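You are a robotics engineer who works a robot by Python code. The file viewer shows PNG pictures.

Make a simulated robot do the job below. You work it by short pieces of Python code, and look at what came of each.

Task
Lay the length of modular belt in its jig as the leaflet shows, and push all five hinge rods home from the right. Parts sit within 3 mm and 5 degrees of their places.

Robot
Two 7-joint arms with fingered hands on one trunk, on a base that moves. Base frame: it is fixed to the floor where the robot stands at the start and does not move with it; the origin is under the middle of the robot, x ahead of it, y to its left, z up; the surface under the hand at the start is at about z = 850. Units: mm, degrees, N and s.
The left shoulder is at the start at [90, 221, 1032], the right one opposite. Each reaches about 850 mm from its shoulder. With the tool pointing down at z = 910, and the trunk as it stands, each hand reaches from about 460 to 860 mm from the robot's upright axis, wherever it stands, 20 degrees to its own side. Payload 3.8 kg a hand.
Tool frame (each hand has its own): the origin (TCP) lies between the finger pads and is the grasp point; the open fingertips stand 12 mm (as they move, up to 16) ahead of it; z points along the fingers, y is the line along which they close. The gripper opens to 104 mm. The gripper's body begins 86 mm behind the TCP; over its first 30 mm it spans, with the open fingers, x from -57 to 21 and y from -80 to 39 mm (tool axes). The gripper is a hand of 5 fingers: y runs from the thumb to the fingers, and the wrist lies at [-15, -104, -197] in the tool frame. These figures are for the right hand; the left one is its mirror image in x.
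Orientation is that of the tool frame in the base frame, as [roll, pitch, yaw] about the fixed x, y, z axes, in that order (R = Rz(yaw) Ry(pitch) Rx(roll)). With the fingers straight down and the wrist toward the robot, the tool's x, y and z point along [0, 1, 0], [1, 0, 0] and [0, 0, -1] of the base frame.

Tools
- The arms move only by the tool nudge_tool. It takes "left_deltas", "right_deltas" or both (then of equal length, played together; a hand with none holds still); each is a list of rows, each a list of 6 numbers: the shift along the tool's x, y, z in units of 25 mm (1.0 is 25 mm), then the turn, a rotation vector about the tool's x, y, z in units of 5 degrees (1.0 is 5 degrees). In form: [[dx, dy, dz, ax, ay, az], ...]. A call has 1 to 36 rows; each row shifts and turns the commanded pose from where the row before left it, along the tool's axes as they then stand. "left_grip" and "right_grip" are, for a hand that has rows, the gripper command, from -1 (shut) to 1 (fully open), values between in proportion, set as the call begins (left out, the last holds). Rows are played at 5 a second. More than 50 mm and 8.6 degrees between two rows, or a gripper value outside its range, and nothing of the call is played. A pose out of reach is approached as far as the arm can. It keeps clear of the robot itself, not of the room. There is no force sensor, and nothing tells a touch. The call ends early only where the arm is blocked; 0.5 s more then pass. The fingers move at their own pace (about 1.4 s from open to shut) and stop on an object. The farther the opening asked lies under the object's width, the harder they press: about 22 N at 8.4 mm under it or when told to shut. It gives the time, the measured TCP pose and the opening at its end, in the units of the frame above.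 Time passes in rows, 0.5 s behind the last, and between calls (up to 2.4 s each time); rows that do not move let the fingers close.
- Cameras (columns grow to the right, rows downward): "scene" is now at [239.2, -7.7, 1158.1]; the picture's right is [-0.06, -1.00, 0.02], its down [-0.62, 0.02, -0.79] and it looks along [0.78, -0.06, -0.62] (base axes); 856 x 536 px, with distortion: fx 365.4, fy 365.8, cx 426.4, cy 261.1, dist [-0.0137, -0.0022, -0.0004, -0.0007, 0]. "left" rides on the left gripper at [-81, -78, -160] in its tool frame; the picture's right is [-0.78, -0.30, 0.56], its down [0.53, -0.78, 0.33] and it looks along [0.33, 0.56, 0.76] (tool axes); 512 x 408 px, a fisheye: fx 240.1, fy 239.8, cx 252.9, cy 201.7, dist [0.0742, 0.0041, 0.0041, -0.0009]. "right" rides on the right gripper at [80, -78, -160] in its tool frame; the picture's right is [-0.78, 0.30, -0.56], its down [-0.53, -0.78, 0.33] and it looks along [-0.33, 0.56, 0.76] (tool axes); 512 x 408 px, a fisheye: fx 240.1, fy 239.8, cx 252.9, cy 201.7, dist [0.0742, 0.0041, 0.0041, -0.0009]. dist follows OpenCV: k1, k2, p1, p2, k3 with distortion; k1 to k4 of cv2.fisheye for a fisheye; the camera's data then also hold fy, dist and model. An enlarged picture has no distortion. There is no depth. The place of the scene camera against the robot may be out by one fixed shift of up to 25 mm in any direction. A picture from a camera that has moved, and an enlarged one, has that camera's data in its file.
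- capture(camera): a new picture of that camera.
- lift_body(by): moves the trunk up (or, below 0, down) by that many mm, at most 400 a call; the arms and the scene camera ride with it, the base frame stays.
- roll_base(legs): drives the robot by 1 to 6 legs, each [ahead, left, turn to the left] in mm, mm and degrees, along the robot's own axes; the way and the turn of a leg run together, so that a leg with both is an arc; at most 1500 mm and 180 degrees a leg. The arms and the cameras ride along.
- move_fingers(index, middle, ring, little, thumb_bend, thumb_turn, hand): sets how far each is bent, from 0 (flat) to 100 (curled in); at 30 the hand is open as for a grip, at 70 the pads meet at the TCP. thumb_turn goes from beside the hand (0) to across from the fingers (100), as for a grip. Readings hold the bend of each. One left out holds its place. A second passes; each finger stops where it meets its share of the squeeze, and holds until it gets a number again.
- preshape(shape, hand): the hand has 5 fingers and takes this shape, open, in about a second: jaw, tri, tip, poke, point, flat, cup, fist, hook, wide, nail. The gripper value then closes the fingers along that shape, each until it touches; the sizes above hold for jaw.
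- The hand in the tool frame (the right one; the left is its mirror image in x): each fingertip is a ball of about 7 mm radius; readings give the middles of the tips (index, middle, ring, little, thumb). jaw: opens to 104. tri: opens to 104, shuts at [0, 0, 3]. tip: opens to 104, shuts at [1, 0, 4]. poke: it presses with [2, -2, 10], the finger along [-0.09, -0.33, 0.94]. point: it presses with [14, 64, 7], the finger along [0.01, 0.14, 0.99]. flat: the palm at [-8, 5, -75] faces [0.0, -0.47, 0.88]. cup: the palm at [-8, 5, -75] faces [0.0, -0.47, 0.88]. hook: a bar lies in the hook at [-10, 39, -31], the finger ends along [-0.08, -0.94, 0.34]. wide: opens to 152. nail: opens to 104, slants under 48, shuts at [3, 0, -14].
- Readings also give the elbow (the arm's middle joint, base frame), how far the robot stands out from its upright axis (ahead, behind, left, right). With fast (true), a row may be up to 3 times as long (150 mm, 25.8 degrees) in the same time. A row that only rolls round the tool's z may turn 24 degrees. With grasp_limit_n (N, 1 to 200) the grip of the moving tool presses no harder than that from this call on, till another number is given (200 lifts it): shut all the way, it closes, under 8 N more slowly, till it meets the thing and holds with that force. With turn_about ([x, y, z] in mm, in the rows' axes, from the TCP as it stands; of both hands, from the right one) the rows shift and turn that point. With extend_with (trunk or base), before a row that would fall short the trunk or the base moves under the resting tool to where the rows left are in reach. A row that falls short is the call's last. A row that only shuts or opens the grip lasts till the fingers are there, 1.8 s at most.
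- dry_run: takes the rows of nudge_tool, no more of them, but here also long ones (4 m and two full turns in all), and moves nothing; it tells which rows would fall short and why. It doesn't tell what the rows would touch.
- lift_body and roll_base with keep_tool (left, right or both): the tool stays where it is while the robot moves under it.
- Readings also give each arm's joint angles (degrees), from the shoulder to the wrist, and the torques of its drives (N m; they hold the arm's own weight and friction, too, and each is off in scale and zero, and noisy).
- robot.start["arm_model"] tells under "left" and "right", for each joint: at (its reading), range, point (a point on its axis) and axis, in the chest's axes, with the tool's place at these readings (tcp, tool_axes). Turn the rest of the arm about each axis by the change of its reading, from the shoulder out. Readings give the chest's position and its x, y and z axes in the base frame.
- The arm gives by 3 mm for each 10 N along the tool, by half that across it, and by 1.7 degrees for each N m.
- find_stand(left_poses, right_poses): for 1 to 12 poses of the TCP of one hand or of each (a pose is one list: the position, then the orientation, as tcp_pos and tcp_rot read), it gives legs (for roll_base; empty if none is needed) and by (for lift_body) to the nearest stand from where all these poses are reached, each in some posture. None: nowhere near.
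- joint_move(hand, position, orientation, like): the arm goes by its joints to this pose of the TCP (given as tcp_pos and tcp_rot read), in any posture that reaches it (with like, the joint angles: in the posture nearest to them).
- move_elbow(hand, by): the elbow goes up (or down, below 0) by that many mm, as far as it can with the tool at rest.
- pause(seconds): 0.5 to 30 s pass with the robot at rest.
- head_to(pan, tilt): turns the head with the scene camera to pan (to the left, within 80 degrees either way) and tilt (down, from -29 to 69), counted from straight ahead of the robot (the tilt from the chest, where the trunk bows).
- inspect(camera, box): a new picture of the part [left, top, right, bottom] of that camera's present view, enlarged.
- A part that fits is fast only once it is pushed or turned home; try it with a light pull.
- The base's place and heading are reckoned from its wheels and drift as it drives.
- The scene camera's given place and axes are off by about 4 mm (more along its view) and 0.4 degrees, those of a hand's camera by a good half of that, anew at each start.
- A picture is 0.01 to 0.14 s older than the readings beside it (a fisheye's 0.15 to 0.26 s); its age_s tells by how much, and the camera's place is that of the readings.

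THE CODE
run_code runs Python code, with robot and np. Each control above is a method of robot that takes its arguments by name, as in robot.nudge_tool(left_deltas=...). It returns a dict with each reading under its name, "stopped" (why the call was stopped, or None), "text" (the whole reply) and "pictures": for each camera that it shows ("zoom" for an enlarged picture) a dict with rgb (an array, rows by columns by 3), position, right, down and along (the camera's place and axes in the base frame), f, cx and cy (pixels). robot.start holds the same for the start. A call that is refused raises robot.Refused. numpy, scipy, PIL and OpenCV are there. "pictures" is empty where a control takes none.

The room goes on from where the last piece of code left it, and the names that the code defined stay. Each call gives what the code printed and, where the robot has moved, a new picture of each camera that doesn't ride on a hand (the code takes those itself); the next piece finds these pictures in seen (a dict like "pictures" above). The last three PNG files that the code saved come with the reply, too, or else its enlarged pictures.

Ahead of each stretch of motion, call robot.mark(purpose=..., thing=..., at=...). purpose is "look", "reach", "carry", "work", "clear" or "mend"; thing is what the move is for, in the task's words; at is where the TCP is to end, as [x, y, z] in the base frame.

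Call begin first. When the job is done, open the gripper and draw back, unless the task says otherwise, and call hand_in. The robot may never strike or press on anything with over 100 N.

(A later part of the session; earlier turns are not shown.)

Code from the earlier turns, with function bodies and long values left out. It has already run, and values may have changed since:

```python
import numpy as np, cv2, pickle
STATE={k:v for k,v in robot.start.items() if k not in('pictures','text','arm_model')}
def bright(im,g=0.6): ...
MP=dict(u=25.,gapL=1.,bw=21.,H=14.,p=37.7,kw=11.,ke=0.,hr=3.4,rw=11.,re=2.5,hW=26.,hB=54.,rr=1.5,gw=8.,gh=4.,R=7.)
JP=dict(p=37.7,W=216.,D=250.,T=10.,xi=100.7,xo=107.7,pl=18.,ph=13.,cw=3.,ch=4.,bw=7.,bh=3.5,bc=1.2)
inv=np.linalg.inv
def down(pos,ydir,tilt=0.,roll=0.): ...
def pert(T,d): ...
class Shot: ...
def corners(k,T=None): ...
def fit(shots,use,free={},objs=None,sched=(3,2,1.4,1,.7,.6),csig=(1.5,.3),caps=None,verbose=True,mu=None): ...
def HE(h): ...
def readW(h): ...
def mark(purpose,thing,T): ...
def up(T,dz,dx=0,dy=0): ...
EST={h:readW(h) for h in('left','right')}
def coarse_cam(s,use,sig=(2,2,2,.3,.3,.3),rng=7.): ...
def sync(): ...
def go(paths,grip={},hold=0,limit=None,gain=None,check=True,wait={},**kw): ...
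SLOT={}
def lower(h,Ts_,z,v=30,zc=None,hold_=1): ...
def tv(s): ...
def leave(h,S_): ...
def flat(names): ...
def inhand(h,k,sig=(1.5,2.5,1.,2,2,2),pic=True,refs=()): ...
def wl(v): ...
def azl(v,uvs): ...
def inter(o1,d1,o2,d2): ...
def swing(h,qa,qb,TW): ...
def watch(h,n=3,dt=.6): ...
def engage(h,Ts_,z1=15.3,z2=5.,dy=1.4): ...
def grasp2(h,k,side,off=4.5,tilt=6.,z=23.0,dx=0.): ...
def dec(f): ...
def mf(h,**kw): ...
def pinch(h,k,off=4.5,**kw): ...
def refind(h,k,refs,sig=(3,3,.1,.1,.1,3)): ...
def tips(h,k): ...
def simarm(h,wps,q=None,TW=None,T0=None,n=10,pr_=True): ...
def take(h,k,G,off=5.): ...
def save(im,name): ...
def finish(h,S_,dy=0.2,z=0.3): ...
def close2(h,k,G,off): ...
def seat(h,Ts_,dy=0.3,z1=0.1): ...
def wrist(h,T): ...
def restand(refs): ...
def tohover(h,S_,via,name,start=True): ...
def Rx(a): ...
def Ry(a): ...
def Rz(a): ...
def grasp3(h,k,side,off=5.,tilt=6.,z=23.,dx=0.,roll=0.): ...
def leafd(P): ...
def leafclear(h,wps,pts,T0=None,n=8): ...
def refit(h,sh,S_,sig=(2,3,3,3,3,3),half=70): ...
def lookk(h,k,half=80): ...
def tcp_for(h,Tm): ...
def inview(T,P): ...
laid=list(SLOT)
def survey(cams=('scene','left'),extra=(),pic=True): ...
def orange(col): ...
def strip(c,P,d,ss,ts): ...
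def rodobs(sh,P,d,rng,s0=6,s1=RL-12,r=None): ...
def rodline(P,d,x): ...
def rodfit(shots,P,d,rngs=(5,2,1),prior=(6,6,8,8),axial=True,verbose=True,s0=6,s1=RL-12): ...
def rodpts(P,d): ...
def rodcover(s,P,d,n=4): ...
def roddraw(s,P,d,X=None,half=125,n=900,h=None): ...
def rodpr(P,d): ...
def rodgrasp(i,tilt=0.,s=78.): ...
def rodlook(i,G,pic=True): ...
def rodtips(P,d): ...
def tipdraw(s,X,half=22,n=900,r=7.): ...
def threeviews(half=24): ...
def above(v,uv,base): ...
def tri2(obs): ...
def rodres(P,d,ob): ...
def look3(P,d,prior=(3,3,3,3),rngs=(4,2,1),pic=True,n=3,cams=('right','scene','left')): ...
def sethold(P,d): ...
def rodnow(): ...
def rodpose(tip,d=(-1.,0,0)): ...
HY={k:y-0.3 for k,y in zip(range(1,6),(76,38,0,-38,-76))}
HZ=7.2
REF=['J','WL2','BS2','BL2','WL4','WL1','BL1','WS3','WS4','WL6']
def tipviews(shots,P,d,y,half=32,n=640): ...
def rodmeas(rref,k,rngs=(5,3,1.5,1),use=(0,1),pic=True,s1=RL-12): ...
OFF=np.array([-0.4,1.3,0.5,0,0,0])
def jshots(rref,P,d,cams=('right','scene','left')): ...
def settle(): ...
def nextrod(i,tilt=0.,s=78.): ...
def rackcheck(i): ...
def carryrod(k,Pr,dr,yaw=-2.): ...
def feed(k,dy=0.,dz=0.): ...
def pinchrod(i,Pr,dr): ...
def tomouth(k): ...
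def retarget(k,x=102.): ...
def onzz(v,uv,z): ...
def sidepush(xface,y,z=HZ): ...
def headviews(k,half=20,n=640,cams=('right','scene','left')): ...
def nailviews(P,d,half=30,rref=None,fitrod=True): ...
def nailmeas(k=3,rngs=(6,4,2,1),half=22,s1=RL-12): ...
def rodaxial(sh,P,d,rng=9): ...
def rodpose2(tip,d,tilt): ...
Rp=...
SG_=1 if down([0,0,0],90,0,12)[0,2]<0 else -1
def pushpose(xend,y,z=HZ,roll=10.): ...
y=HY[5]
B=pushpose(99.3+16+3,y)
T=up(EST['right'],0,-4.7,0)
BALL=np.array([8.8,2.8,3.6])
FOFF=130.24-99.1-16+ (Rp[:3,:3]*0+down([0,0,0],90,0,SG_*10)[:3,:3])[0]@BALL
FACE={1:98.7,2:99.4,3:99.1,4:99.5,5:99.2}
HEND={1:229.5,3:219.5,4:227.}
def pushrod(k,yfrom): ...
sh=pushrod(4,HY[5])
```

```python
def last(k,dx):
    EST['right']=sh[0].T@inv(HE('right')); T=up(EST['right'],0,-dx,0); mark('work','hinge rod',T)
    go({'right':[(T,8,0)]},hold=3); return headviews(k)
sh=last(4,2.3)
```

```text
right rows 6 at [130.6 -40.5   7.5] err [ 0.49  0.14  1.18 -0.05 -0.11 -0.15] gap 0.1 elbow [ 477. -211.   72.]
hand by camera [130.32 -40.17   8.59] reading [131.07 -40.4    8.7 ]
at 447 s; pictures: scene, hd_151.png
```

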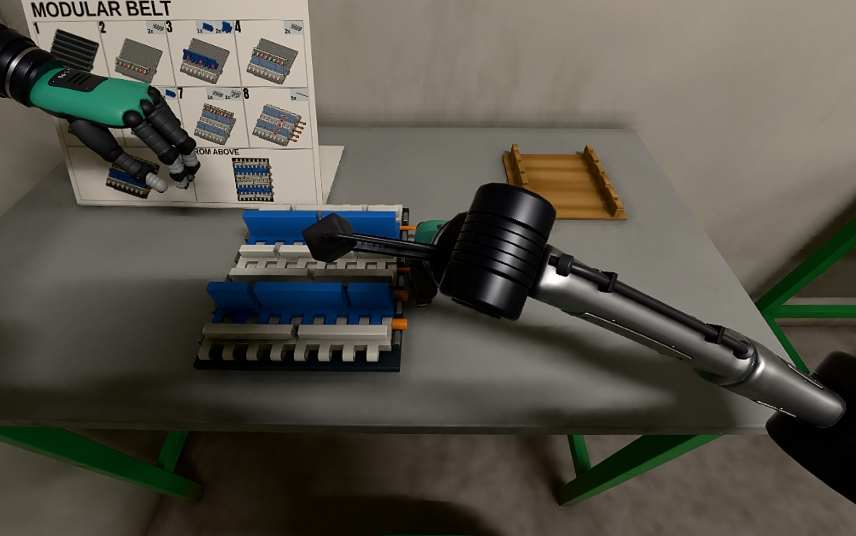

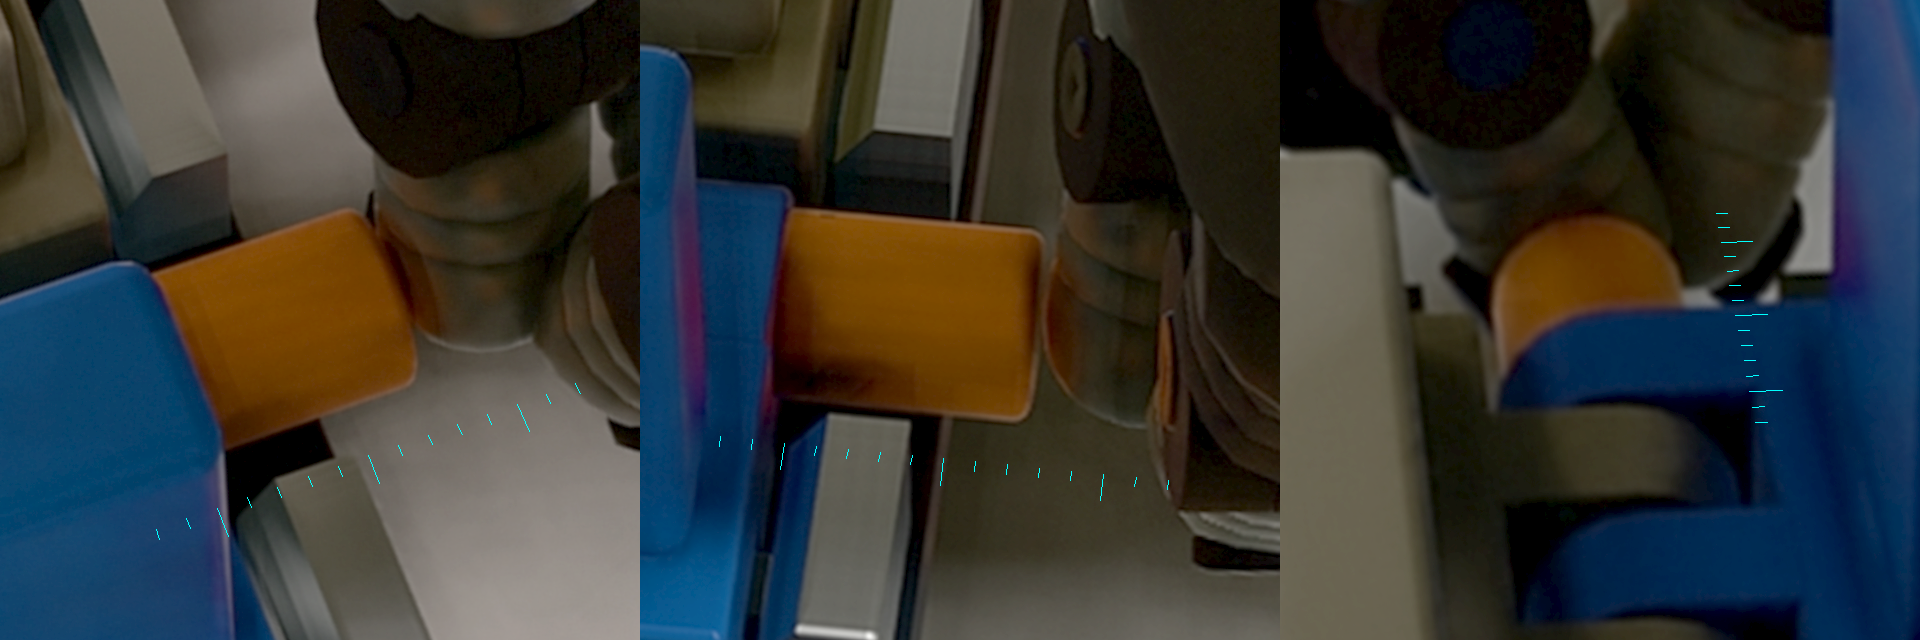

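```python
sh=pushrod(3,HY[4])
```

```text
right rows 8 at [241.1  -3.1   9.8] err [ 0.43 -1.11 -0.1  -0.1   0.1  -0.09] gap 0.1 elbow [ 546. -235.  108.]
right rows 17 at [132.7  -3.1   9.2] err [-0.17  0.16  0.18  0.   -0.3   0.11] gap 0.1 elbow [ 476. -201.   81.]
452.2 [70.0, 71.0, 100.0, 100.0, 70.0, 100.0] [[8.9, 2.4, 3.5], [-9.3, 3.1, 1.9], [-25.1, -5.1, -65.1], [-37.0, -5.5, -69.3], [0.3, -5.0, 3.3]]
hand by camera [132.67  -2.6    9.05] reading [132.57  -2.94   9.4 ]
at 452 s; pictures: scene, hd_152.png
```

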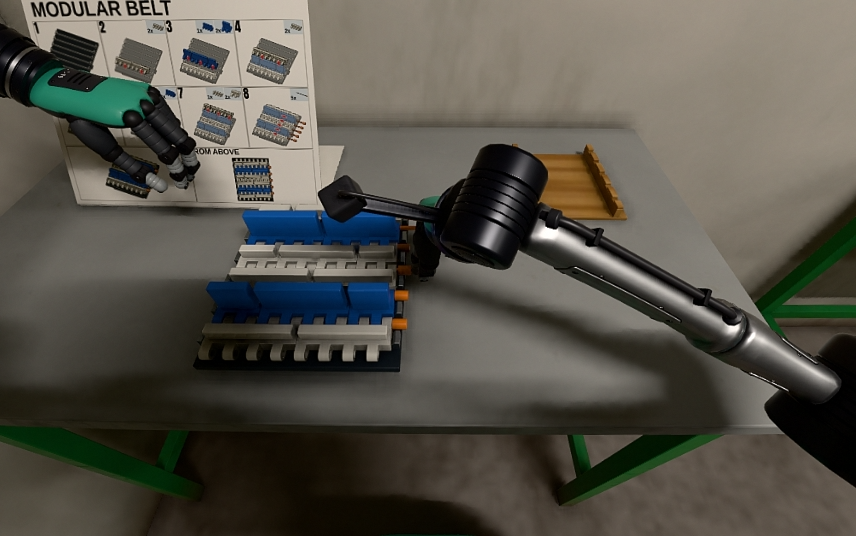

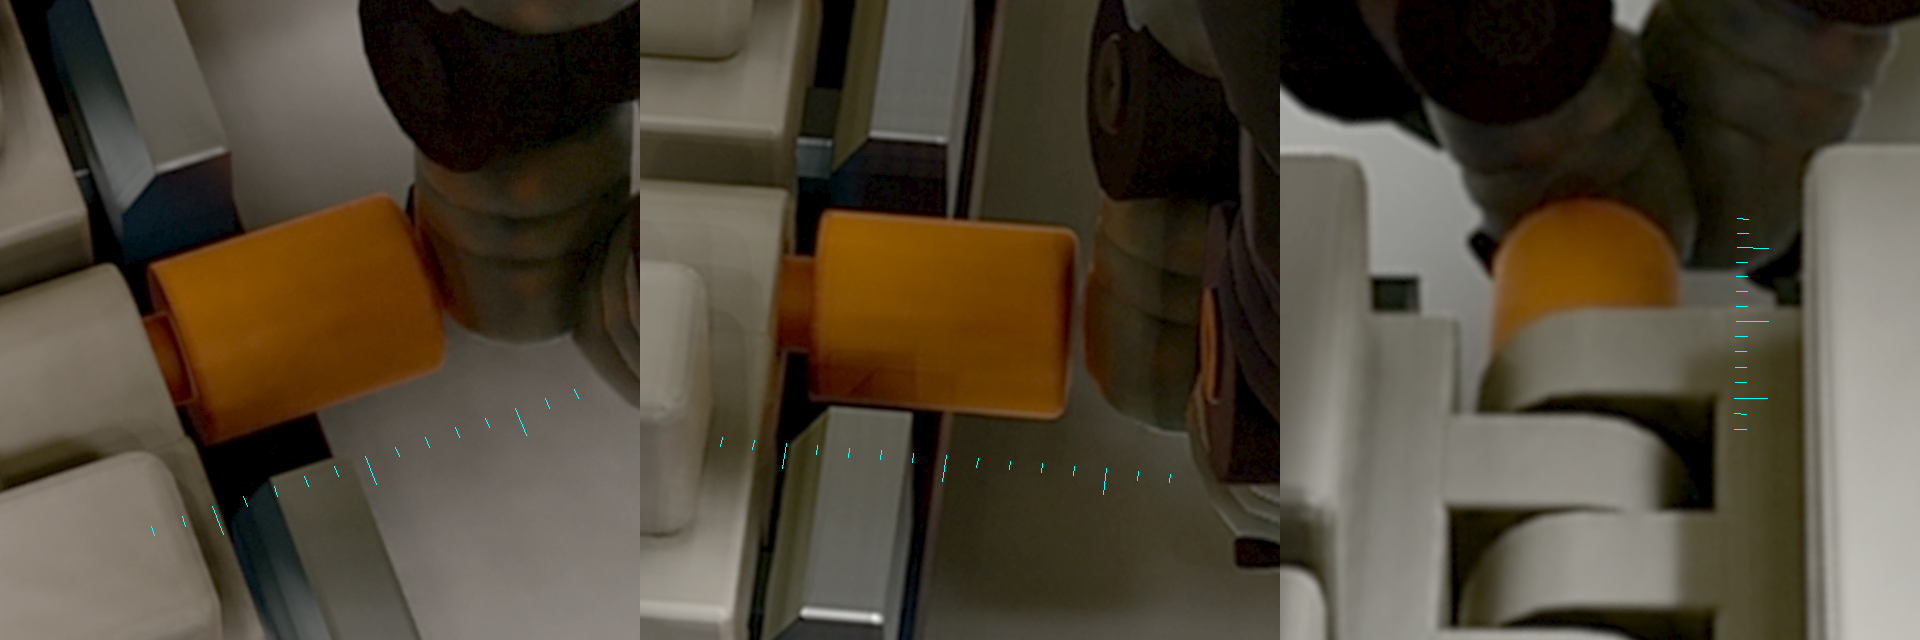

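```python
import inspect
sh=headviews(3)
print(np.round(EST['right'],2))
```

```text
hand by camera [132.67  -2.61   9.06] reading [132.57  -2.94   9.4 ]
[[ -0.99  -0.    -0.17 132.66]
 [ -0.     1.    -0.    -3.02]
 [  0.17   0.    -0.99   9.31]
 [  0.     0.     0.     1.  ]]
at 452 s; pictures: hd_153.png
```

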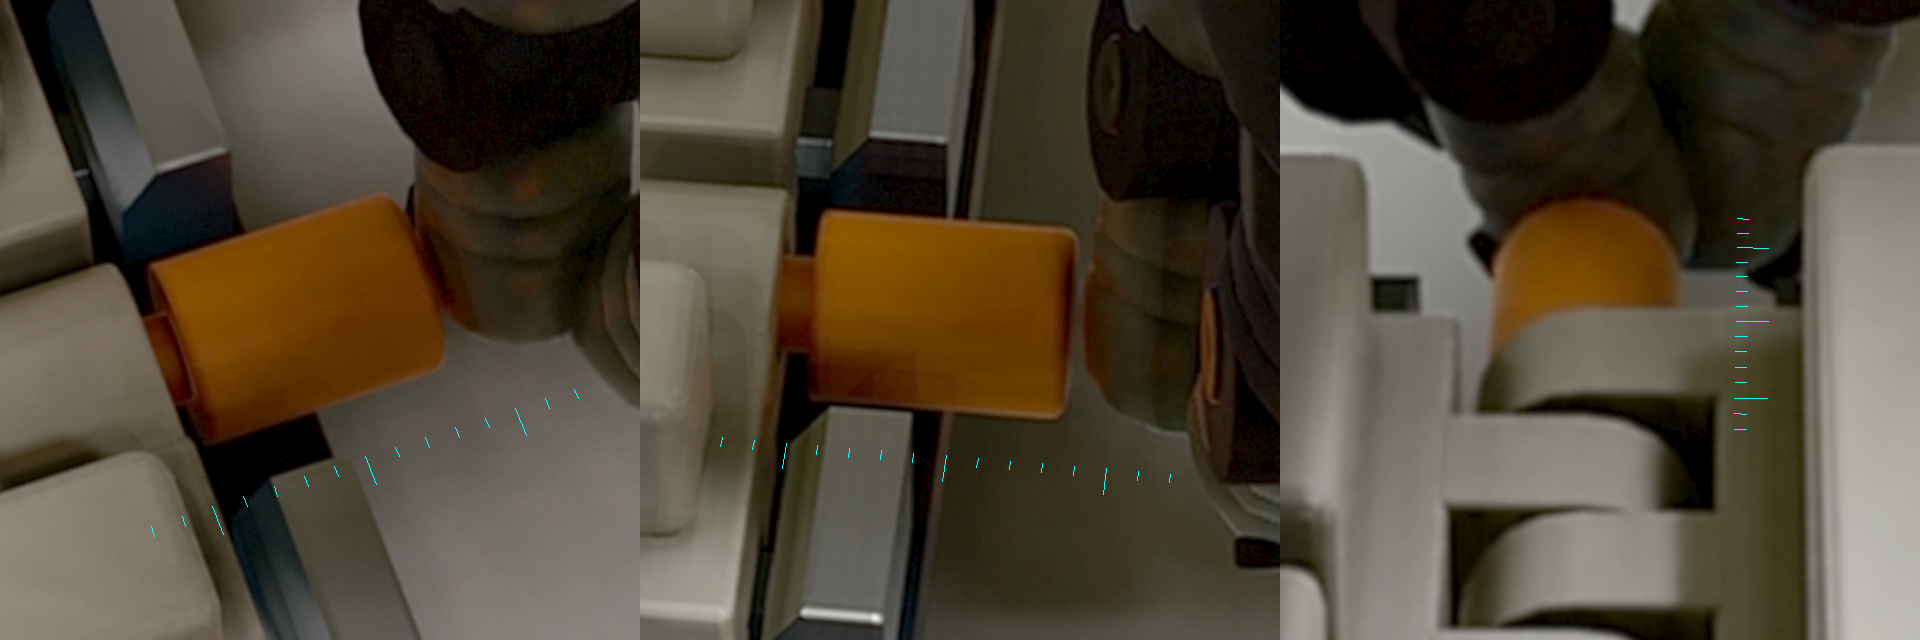

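```python
sh=last(3,2.7)
```

```text
right rows 7 at [130.   -2.6   9.1] err [ 1.4  -1.08  0.14 -0.03 -0.24 -0.04] gap 0.1 elbow [ 468. -198.   80.]
hand by camera [130.26  -2.56   8.47] reading [131.37  -3.68   9.2 ]
at 454 s; pictures: scene, hd_154.png
```

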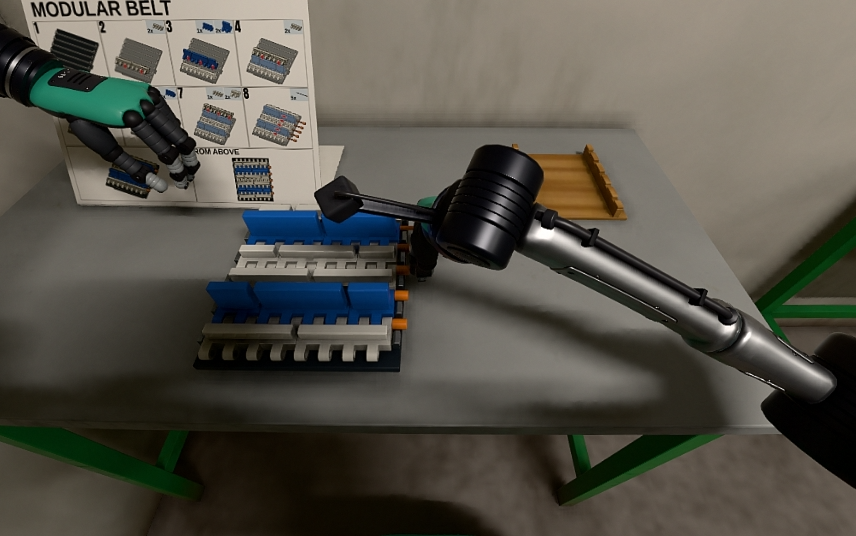

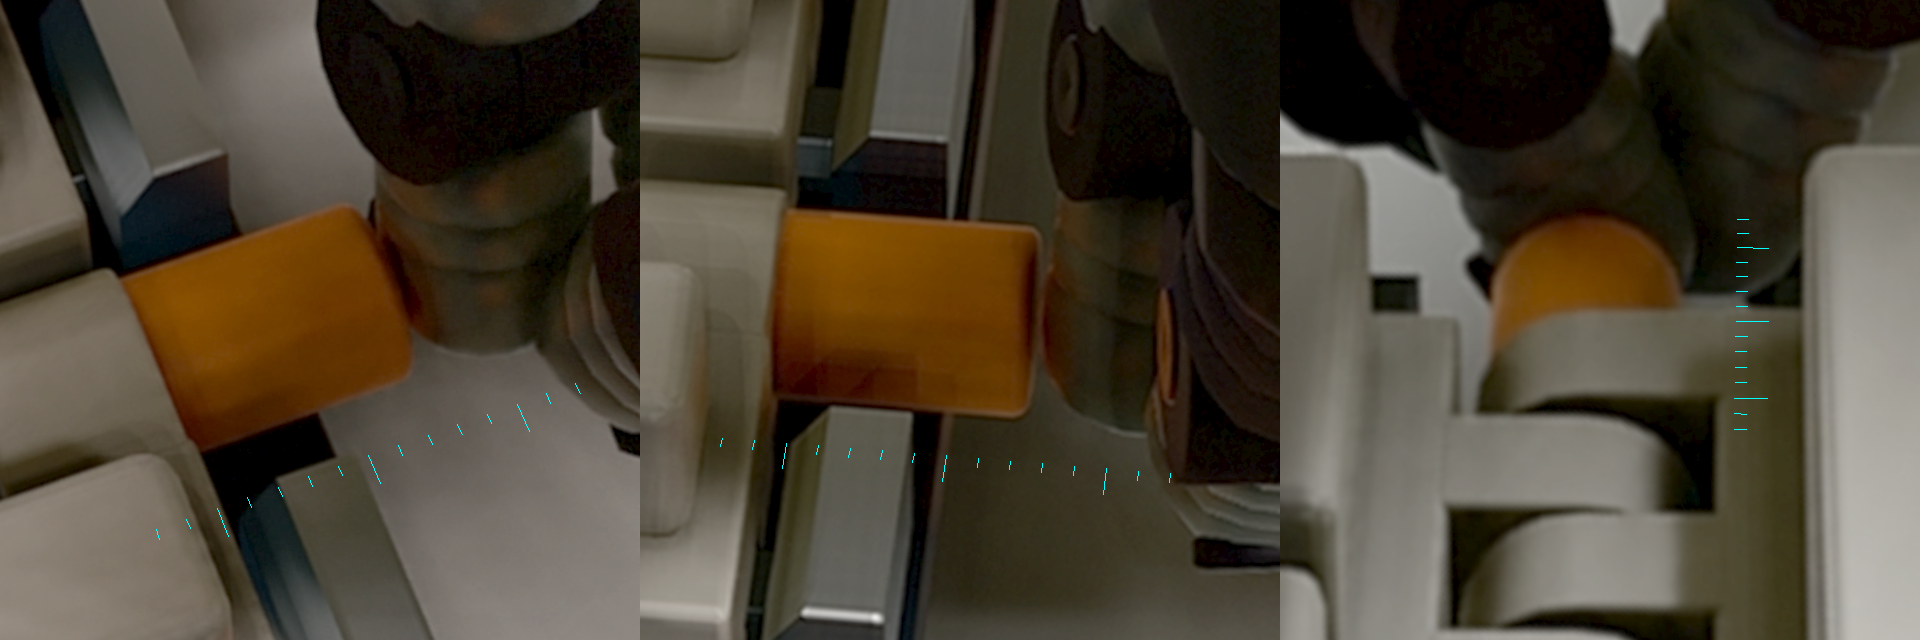

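```python
print(HEND,FACE,FOFF)
sh=pushrod(1,HY[3])
```

```text
{1: 229.5, 3: 219.5, 4: 227.0} {1: 98.7, 2: 99.4, 3: 99.1, 4: 99.5, 5: 99.2} 5.848558333891633
right rows 11 at [251.1  72.9   9.8] err [-0.25 -1.22 -0.1  -0.3   0.1  -0.09] gap 0.1 elbow [ 528. -209.  114.]
right rows 18 at [132.3  72.9   9.2] err [-0.38  0.11  0.28 -0.1   0.1  -0.17] gap 0.1 elbow [ 454. -183.   96.]
460.1 [70.0, 71.0, 100.0, 100.0, 70.0, 100.0] [[8.9, 2.4, 3.5], [-9.3, 3.1, 1.9], [-25.1, -5.1, -65.1], [-37.0, -5.5, -69.3], [0.3, -5.0, 3.3]]
hand by camera [132.03  73.02   9.72] reading [131.96  73.01   9.5 ]
at 460 s; pictures: scene, hd_155.png
```

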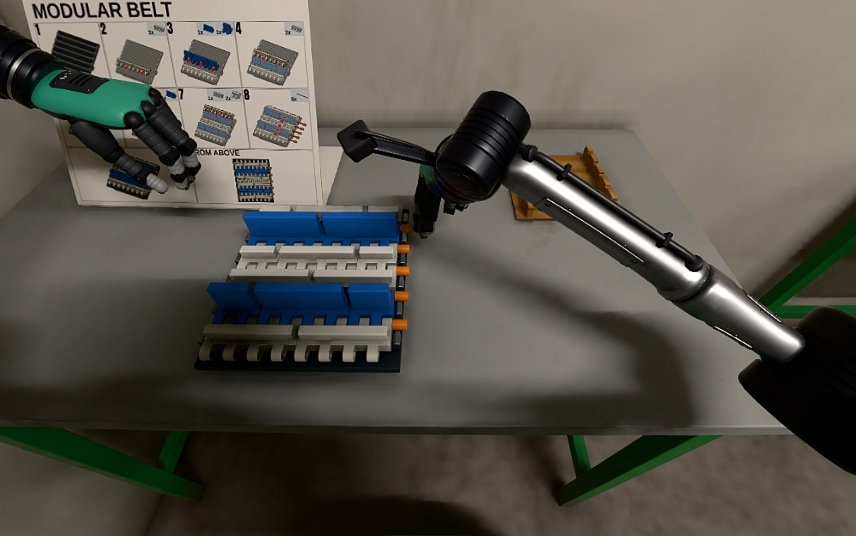

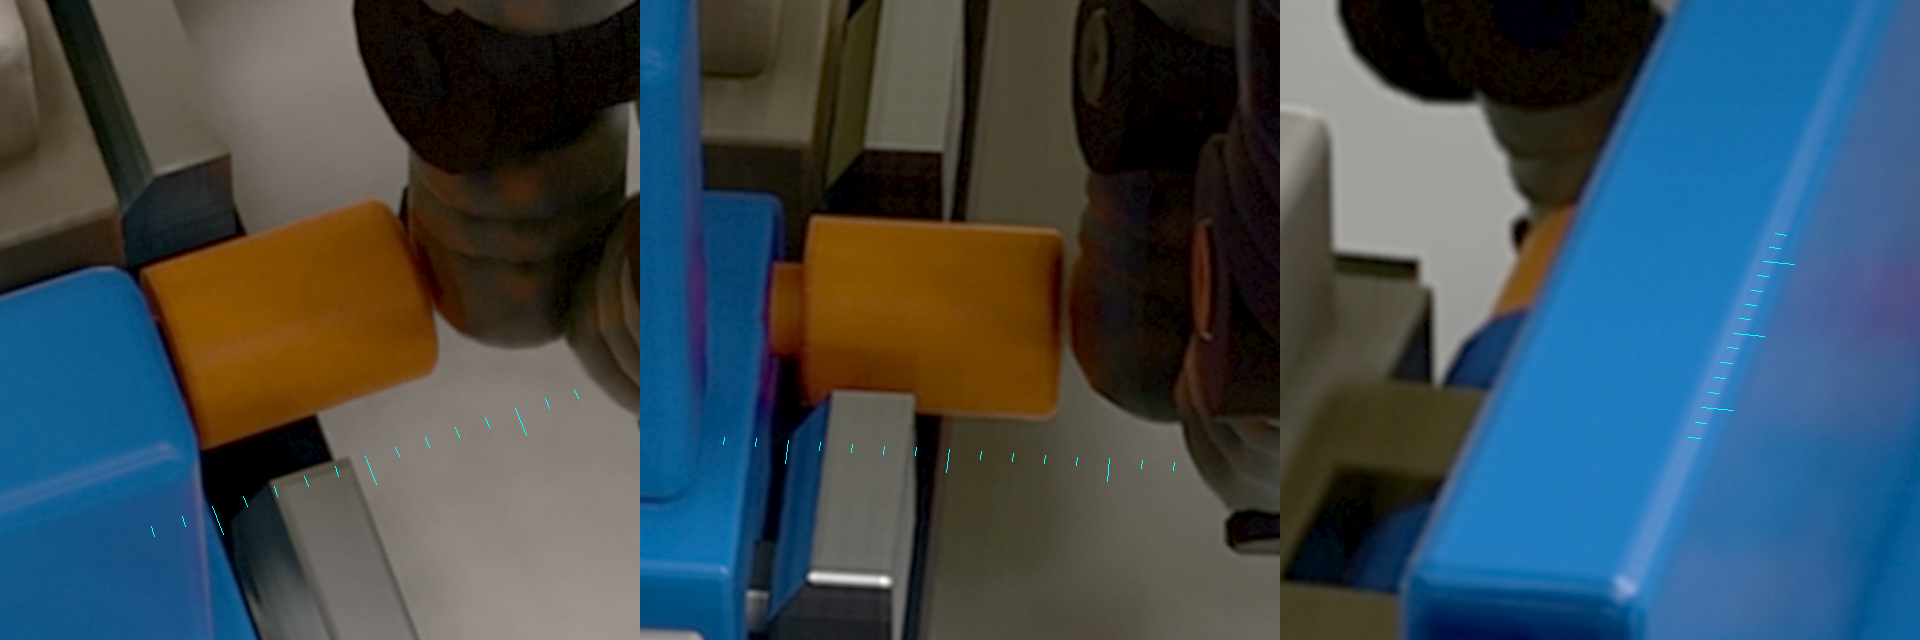

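```python
sh=last(1,2.7)
```

```text
right rows 7 at [129.3  73.    9.7] err [ 0.06 -1.11  0.98  0.   -0.1  -0.1 ] gap 0.1 elbow [ 450. -182.   95.]
hand by camera [129.81  73.36   9.72] reading [129.39  71.91  10.7 ]
at 462 s; pictures: scene, hd_156.png
```

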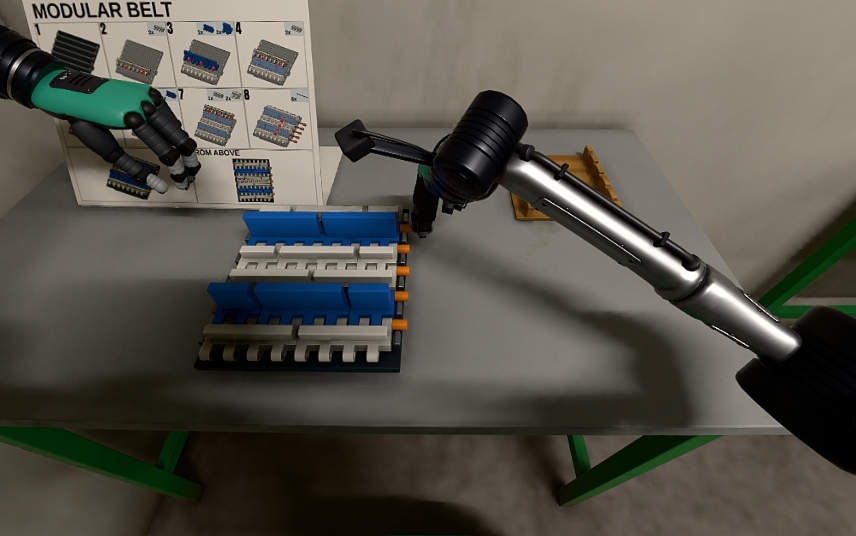

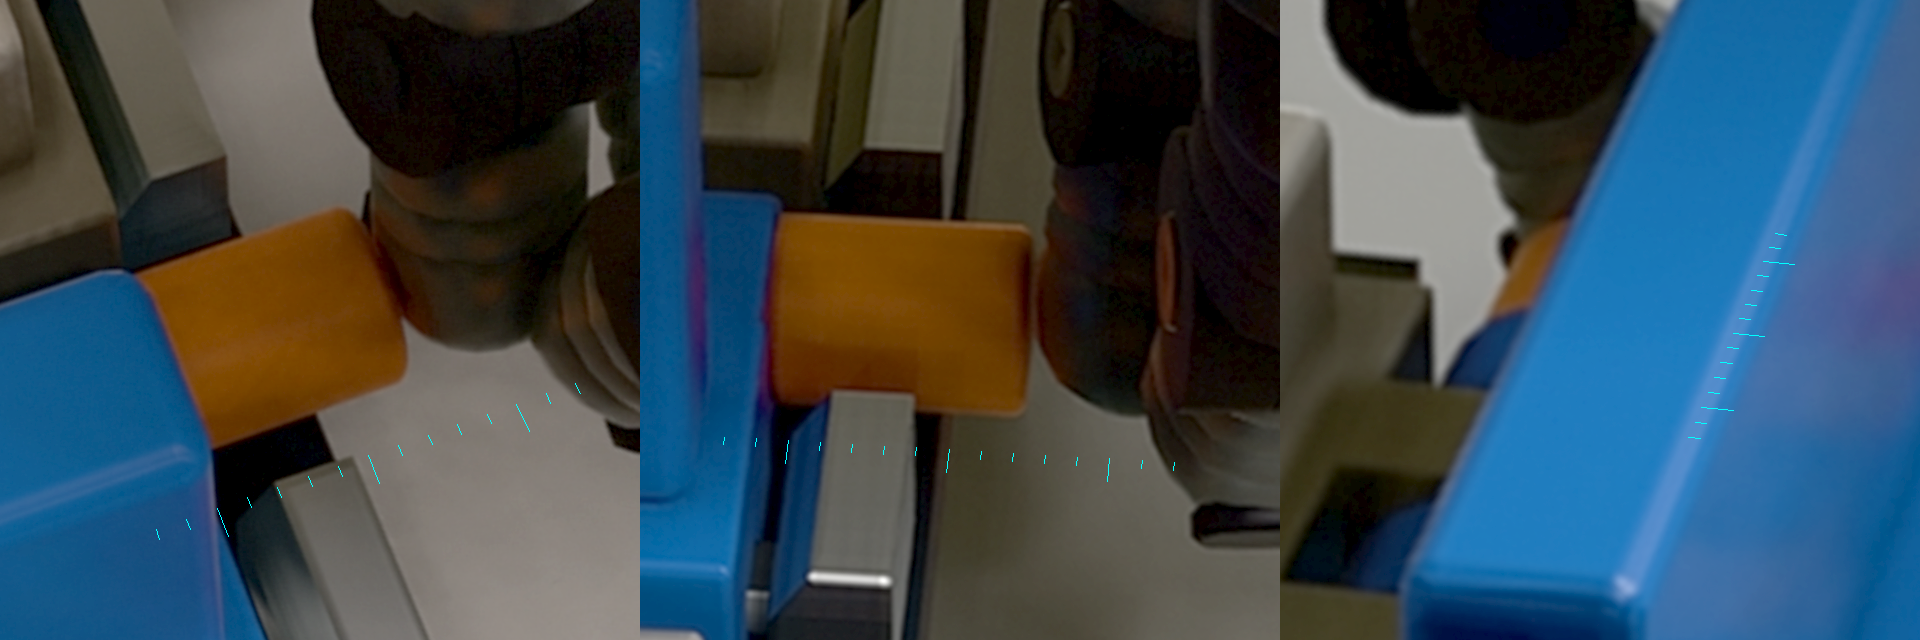

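```python
ss=survey(extra=[])
print({k:np.round(SLOT[k][:3,3],2) if hasattr(SLOT[k],'shape') else SLOT[k] for k in laid})
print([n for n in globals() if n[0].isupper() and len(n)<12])
```

```text
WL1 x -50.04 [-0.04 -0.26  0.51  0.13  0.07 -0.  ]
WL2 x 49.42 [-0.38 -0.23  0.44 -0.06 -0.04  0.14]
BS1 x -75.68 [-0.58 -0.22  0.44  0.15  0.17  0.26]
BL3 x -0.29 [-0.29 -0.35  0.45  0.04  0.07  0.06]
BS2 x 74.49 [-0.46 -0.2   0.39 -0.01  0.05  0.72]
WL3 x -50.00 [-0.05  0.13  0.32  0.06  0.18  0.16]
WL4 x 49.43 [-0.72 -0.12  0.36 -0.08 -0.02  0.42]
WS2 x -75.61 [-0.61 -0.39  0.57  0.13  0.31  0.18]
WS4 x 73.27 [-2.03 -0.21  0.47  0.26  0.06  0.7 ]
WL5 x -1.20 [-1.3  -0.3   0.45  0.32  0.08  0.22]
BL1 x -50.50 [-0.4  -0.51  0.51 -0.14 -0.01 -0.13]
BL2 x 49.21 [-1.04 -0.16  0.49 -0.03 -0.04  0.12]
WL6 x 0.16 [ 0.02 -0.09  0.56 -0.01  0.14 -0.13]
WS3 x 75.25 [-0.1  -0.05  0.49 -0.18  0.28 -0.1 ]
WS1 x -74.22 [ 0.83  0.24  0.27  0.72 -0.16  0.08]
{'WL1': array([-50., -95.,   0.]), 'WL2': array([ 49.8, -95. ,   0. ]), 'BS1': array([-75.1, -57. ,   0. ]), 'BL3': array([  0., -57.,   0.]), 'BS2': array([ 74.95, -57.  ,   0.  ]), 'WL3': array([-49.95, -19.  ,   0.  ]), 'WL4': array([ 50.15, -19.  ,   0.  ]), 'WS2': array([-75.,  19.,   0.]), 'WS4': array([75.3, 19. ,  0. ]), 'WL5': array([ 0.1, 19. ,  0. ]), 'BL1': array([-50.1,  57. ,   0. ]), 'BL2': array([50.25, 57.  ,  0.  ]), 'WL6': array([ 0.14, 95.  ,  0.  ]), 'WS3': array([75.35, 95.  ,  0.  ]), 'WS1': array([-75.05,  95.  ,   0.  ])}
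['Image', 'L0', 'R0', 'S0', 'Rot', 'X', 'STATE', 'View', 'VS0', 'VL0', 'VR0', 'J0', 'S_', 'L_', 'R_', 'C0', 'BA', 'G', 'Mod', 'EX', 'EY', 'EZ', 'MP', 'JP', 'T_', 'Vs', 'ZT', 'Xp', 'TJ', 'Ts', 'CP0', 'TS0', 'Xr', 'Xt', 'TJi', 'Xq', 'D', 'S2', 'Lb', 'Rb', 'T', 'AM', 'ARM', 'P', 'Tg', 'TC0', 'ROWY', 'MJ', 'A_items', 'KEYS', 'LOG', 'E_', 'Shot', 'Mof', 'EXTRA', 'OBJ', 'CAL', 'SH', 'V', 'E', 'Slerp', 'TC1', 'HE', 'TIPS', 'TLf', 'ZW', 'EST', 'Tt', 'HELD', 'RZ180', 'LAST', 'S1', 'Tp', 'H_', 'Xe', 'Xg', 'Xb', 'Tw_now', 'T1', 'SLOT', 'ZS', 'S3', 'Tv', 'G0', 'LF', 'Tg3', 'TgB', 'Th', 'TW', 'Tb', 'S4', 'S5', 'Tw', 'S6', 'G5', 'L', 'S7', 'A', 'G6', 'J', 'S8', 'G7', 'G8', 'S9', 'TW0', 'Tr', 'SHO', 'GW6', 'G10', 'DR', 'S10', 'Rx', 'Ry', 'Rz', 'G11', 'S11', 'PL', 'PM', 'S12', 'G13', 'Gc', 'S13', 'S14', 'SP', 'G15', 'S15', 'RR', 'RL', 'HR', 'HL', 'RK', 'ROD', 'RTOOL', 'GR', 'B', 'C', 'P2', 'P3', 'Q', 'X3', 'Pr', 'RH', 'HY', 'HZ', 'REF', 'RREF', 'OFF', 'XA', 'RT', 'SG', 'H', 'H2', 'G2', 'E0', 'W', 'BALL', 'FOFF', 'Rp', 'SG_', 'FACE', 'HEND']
at 462 s; pictures: sv_157.png
```

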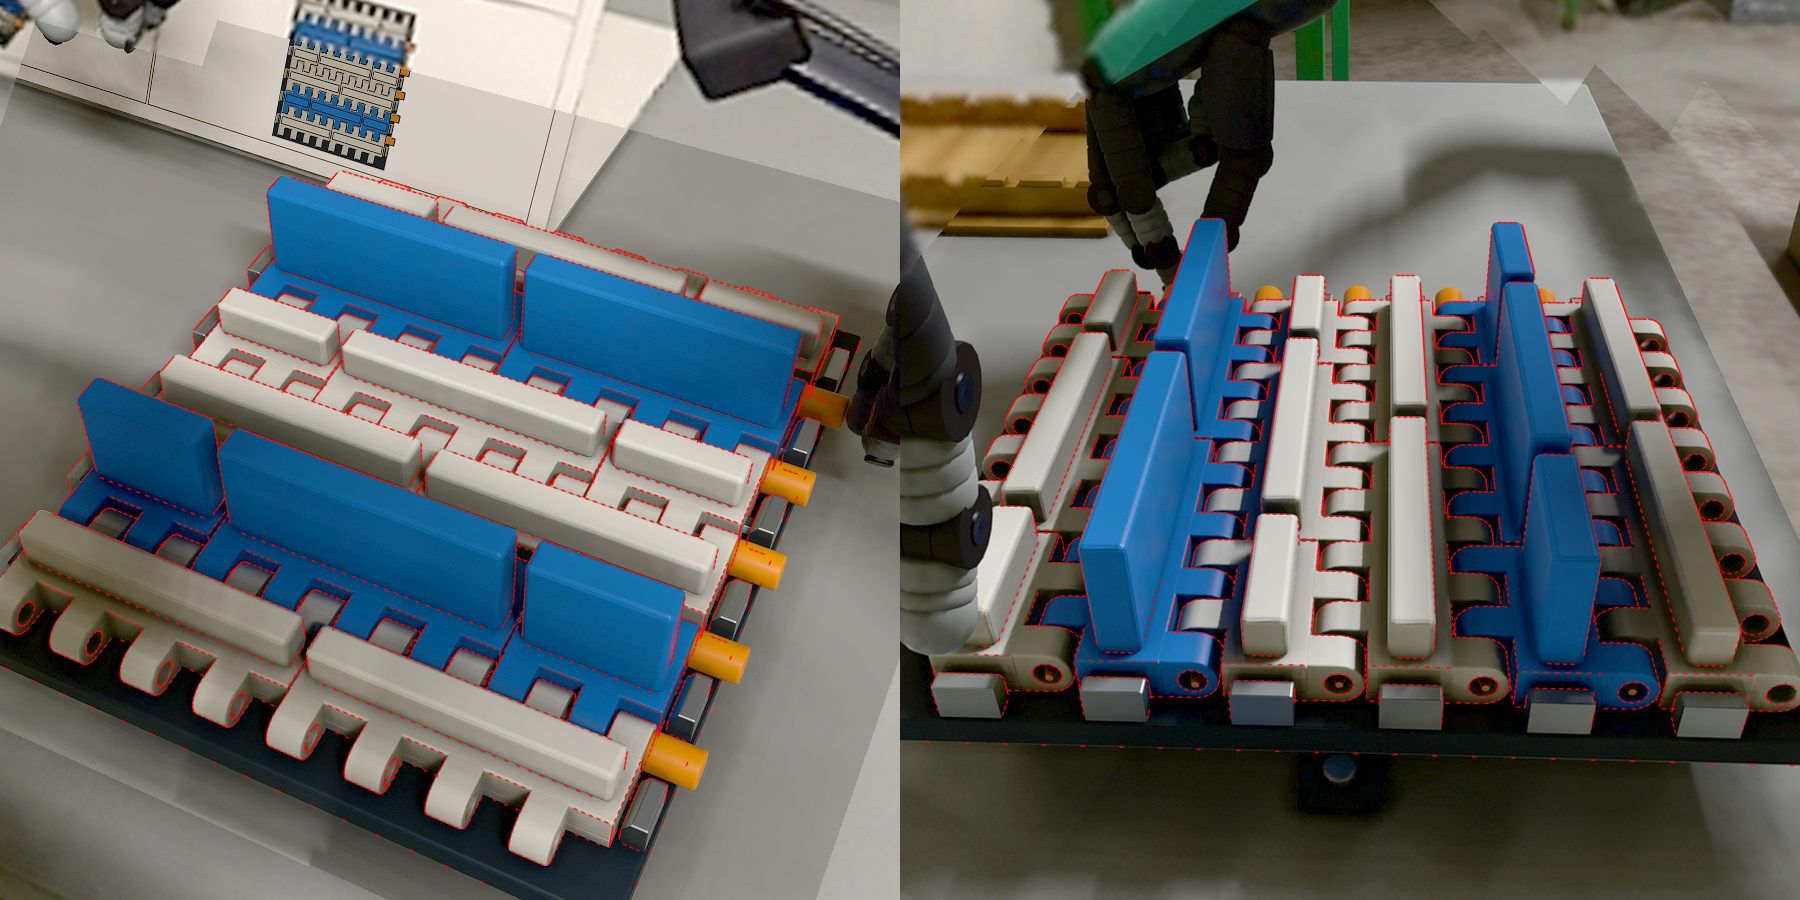

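```python
print(MP if len(str(MP))<1500 else str(MP)[:1500])
print(str(JP)[:800])
print(corners('WS4').round(1))
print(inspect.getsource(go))
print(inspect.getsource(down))
print(BALL,SG_)
```

```text
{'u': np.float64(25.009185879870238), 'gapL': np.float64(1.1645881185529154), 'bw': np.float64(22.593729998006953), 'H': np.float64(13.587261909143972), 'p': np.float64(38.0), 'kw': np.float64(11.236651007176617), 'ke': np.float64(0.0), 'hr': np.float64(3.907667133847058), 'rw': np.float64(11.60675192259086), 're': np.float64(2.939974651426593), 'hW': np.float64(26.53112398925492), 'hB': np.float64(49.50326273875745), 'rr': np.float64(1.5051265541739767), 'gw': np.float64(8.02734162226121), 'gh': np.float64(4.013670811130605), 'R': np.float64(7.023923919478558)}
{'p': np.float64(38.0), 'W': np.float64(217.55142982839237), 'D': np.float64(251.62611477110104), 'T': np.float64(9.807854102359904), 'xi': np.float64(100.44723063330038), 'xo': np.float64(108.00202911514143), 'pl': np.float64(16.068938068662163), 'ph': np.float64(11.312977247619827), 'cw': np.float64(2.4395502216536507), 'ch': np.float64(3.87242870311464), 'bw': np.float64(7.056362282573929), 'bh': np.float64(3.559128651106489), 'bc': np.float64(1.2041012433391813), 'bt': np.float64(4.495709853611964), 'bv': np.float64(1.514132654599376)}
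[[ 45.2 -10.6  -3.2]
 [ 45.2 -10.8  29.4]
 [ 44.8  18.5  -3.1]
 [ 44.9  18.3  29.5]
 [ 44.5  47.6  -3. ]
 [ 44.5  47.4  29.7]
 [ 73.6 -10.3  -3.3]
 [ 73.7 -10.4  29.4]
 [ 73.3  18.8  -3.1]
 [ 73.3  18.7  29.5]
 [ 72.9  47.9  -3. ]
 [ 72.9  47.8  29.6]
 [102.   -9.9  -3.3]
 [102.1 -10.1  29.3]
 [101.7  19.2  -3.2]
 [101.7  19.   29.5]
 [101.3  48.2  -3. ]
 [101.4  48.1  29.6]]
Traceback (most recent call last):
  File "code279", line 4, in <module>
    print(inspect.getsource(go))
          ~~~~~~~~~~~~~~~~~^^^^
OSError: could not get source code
at 462 s; pictures: none, as the robot has not moved
```

```python
EST['right']=sh[0].T@inv(HE('right'))
Tm=down([76,20.1,40.5],90,0,0)
mark('mend','belt module',Tm)
go({'right':[(down([137,72,22],90,0,SG_*9),60,8),(down([131,23,48],90,0,SG_*4),110,14),(down([78,20.1,47],90,0,0),100,5),(Tm,40,0)]},hold=3)
def ribviews(half=32,n=640):
    out=[];ims=[]
    for cam in ('right','scene','left'):
        s=Shot(cam)
        if cam=='right':
            s.T=pert(readW('right'),OFF)@HE('right'); s.T0=s.T.copy(); ref=['J','WL4','BL2','WL5','BS2']
            for j in ref:
                if j!='J': s.cover(corners(j))
            try: fit([s],ref,sched=(3,2,1.2,.7,.5),verbose=False); print('hand by camera',(s.T@inv(HE('right')))[:3,3].round(2),'reading',readW('right')[:3,3].round(2))
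            except Exception as e: print(e)
        else:
            for j in REF: s.cover(corners(j),tile=(214,134) if cam=='scene' else (135,135))
            coarse_cam(s,REF); fit([s],REF,sched=(1,.7,.5),verbose=False)
        X=np.array([84.,19,24]); s.cover(np.array([X+[a,b,c] for a in(-36,0,36) for b in(-25,25) for c in(-20,25)])); v=s.view(X,half,n)
        ims.append(bright(v['rgb'],.7).copy()); out.append(s)
    save(np.hstack(ims),'rb.png'); return out
sh=ribviews()
```

```text
right rows 11 at [76.  20.1 40.5] err [ 0.36 -0.99 -0.6  -0.2  -0.2  -0.39] gap 0.1 elbow [ 395. -144.  137.]
hand by camera [75.73 20.08 40.4 ] reading [76.36 19.11 39.9 ]
at 464 s; pictures: scene, rb_158.png
```

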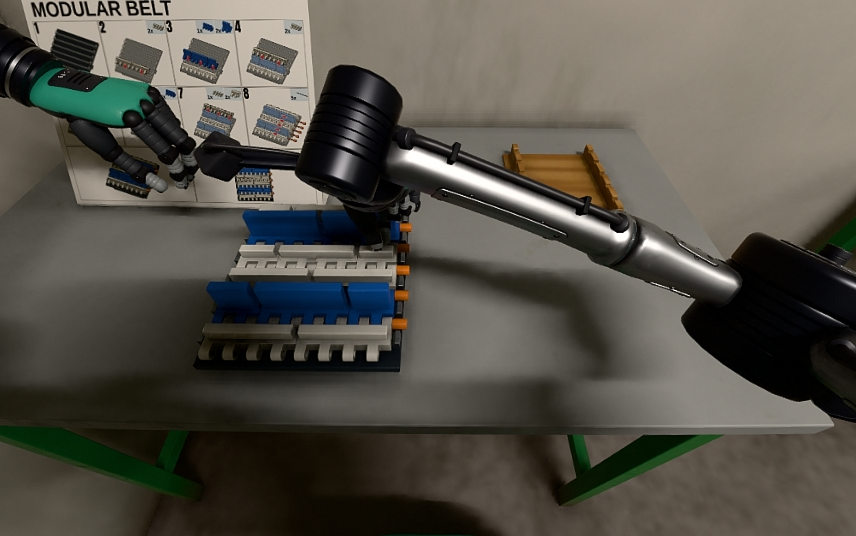

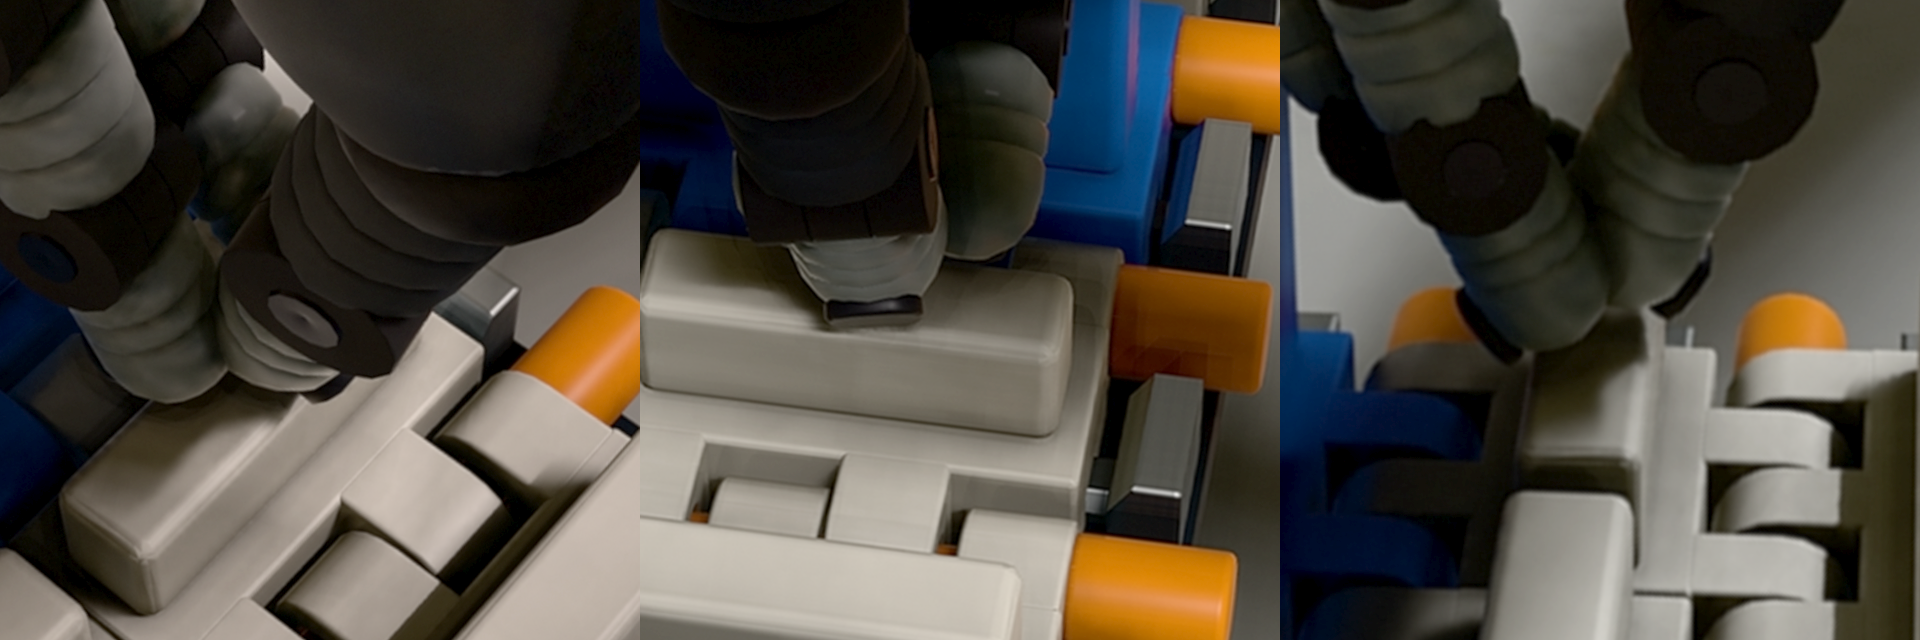

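```python
EST['right']=sh[0].T@inv(HE('right'))
E_now=EST['right'].copy()
P1=up(E_now,36.2-E_now[2,3],0,0); P2_=up(P1,0,2.6,0)
mark('mend','belt module',P2_)
go({'right':[(P1,10,0),(P2_,6,0)]},hold=3)
print(STATE['right_fingertips'])
sh=ribviews()
```

```text
right rows 10 at [78.3 20.1 36.2] err [-1.06 -0.57  2.    0.21 -0.44 -0.1 ] gap 0.1 elbow [ 405. -138.  147.]
[[8.5, 1.1, 3.9], [-8.8, 3.2, 2.8], [-25.1, -5.1, -65.1], [-37.0, -5.5, -69.3], [0.3, -5.0, 3.3]]
hand by camera [77.66 19.41 37.88] reading [77.27 19.5  38.2 ]
at 466 s; pictures: scene, rb_159.png
```

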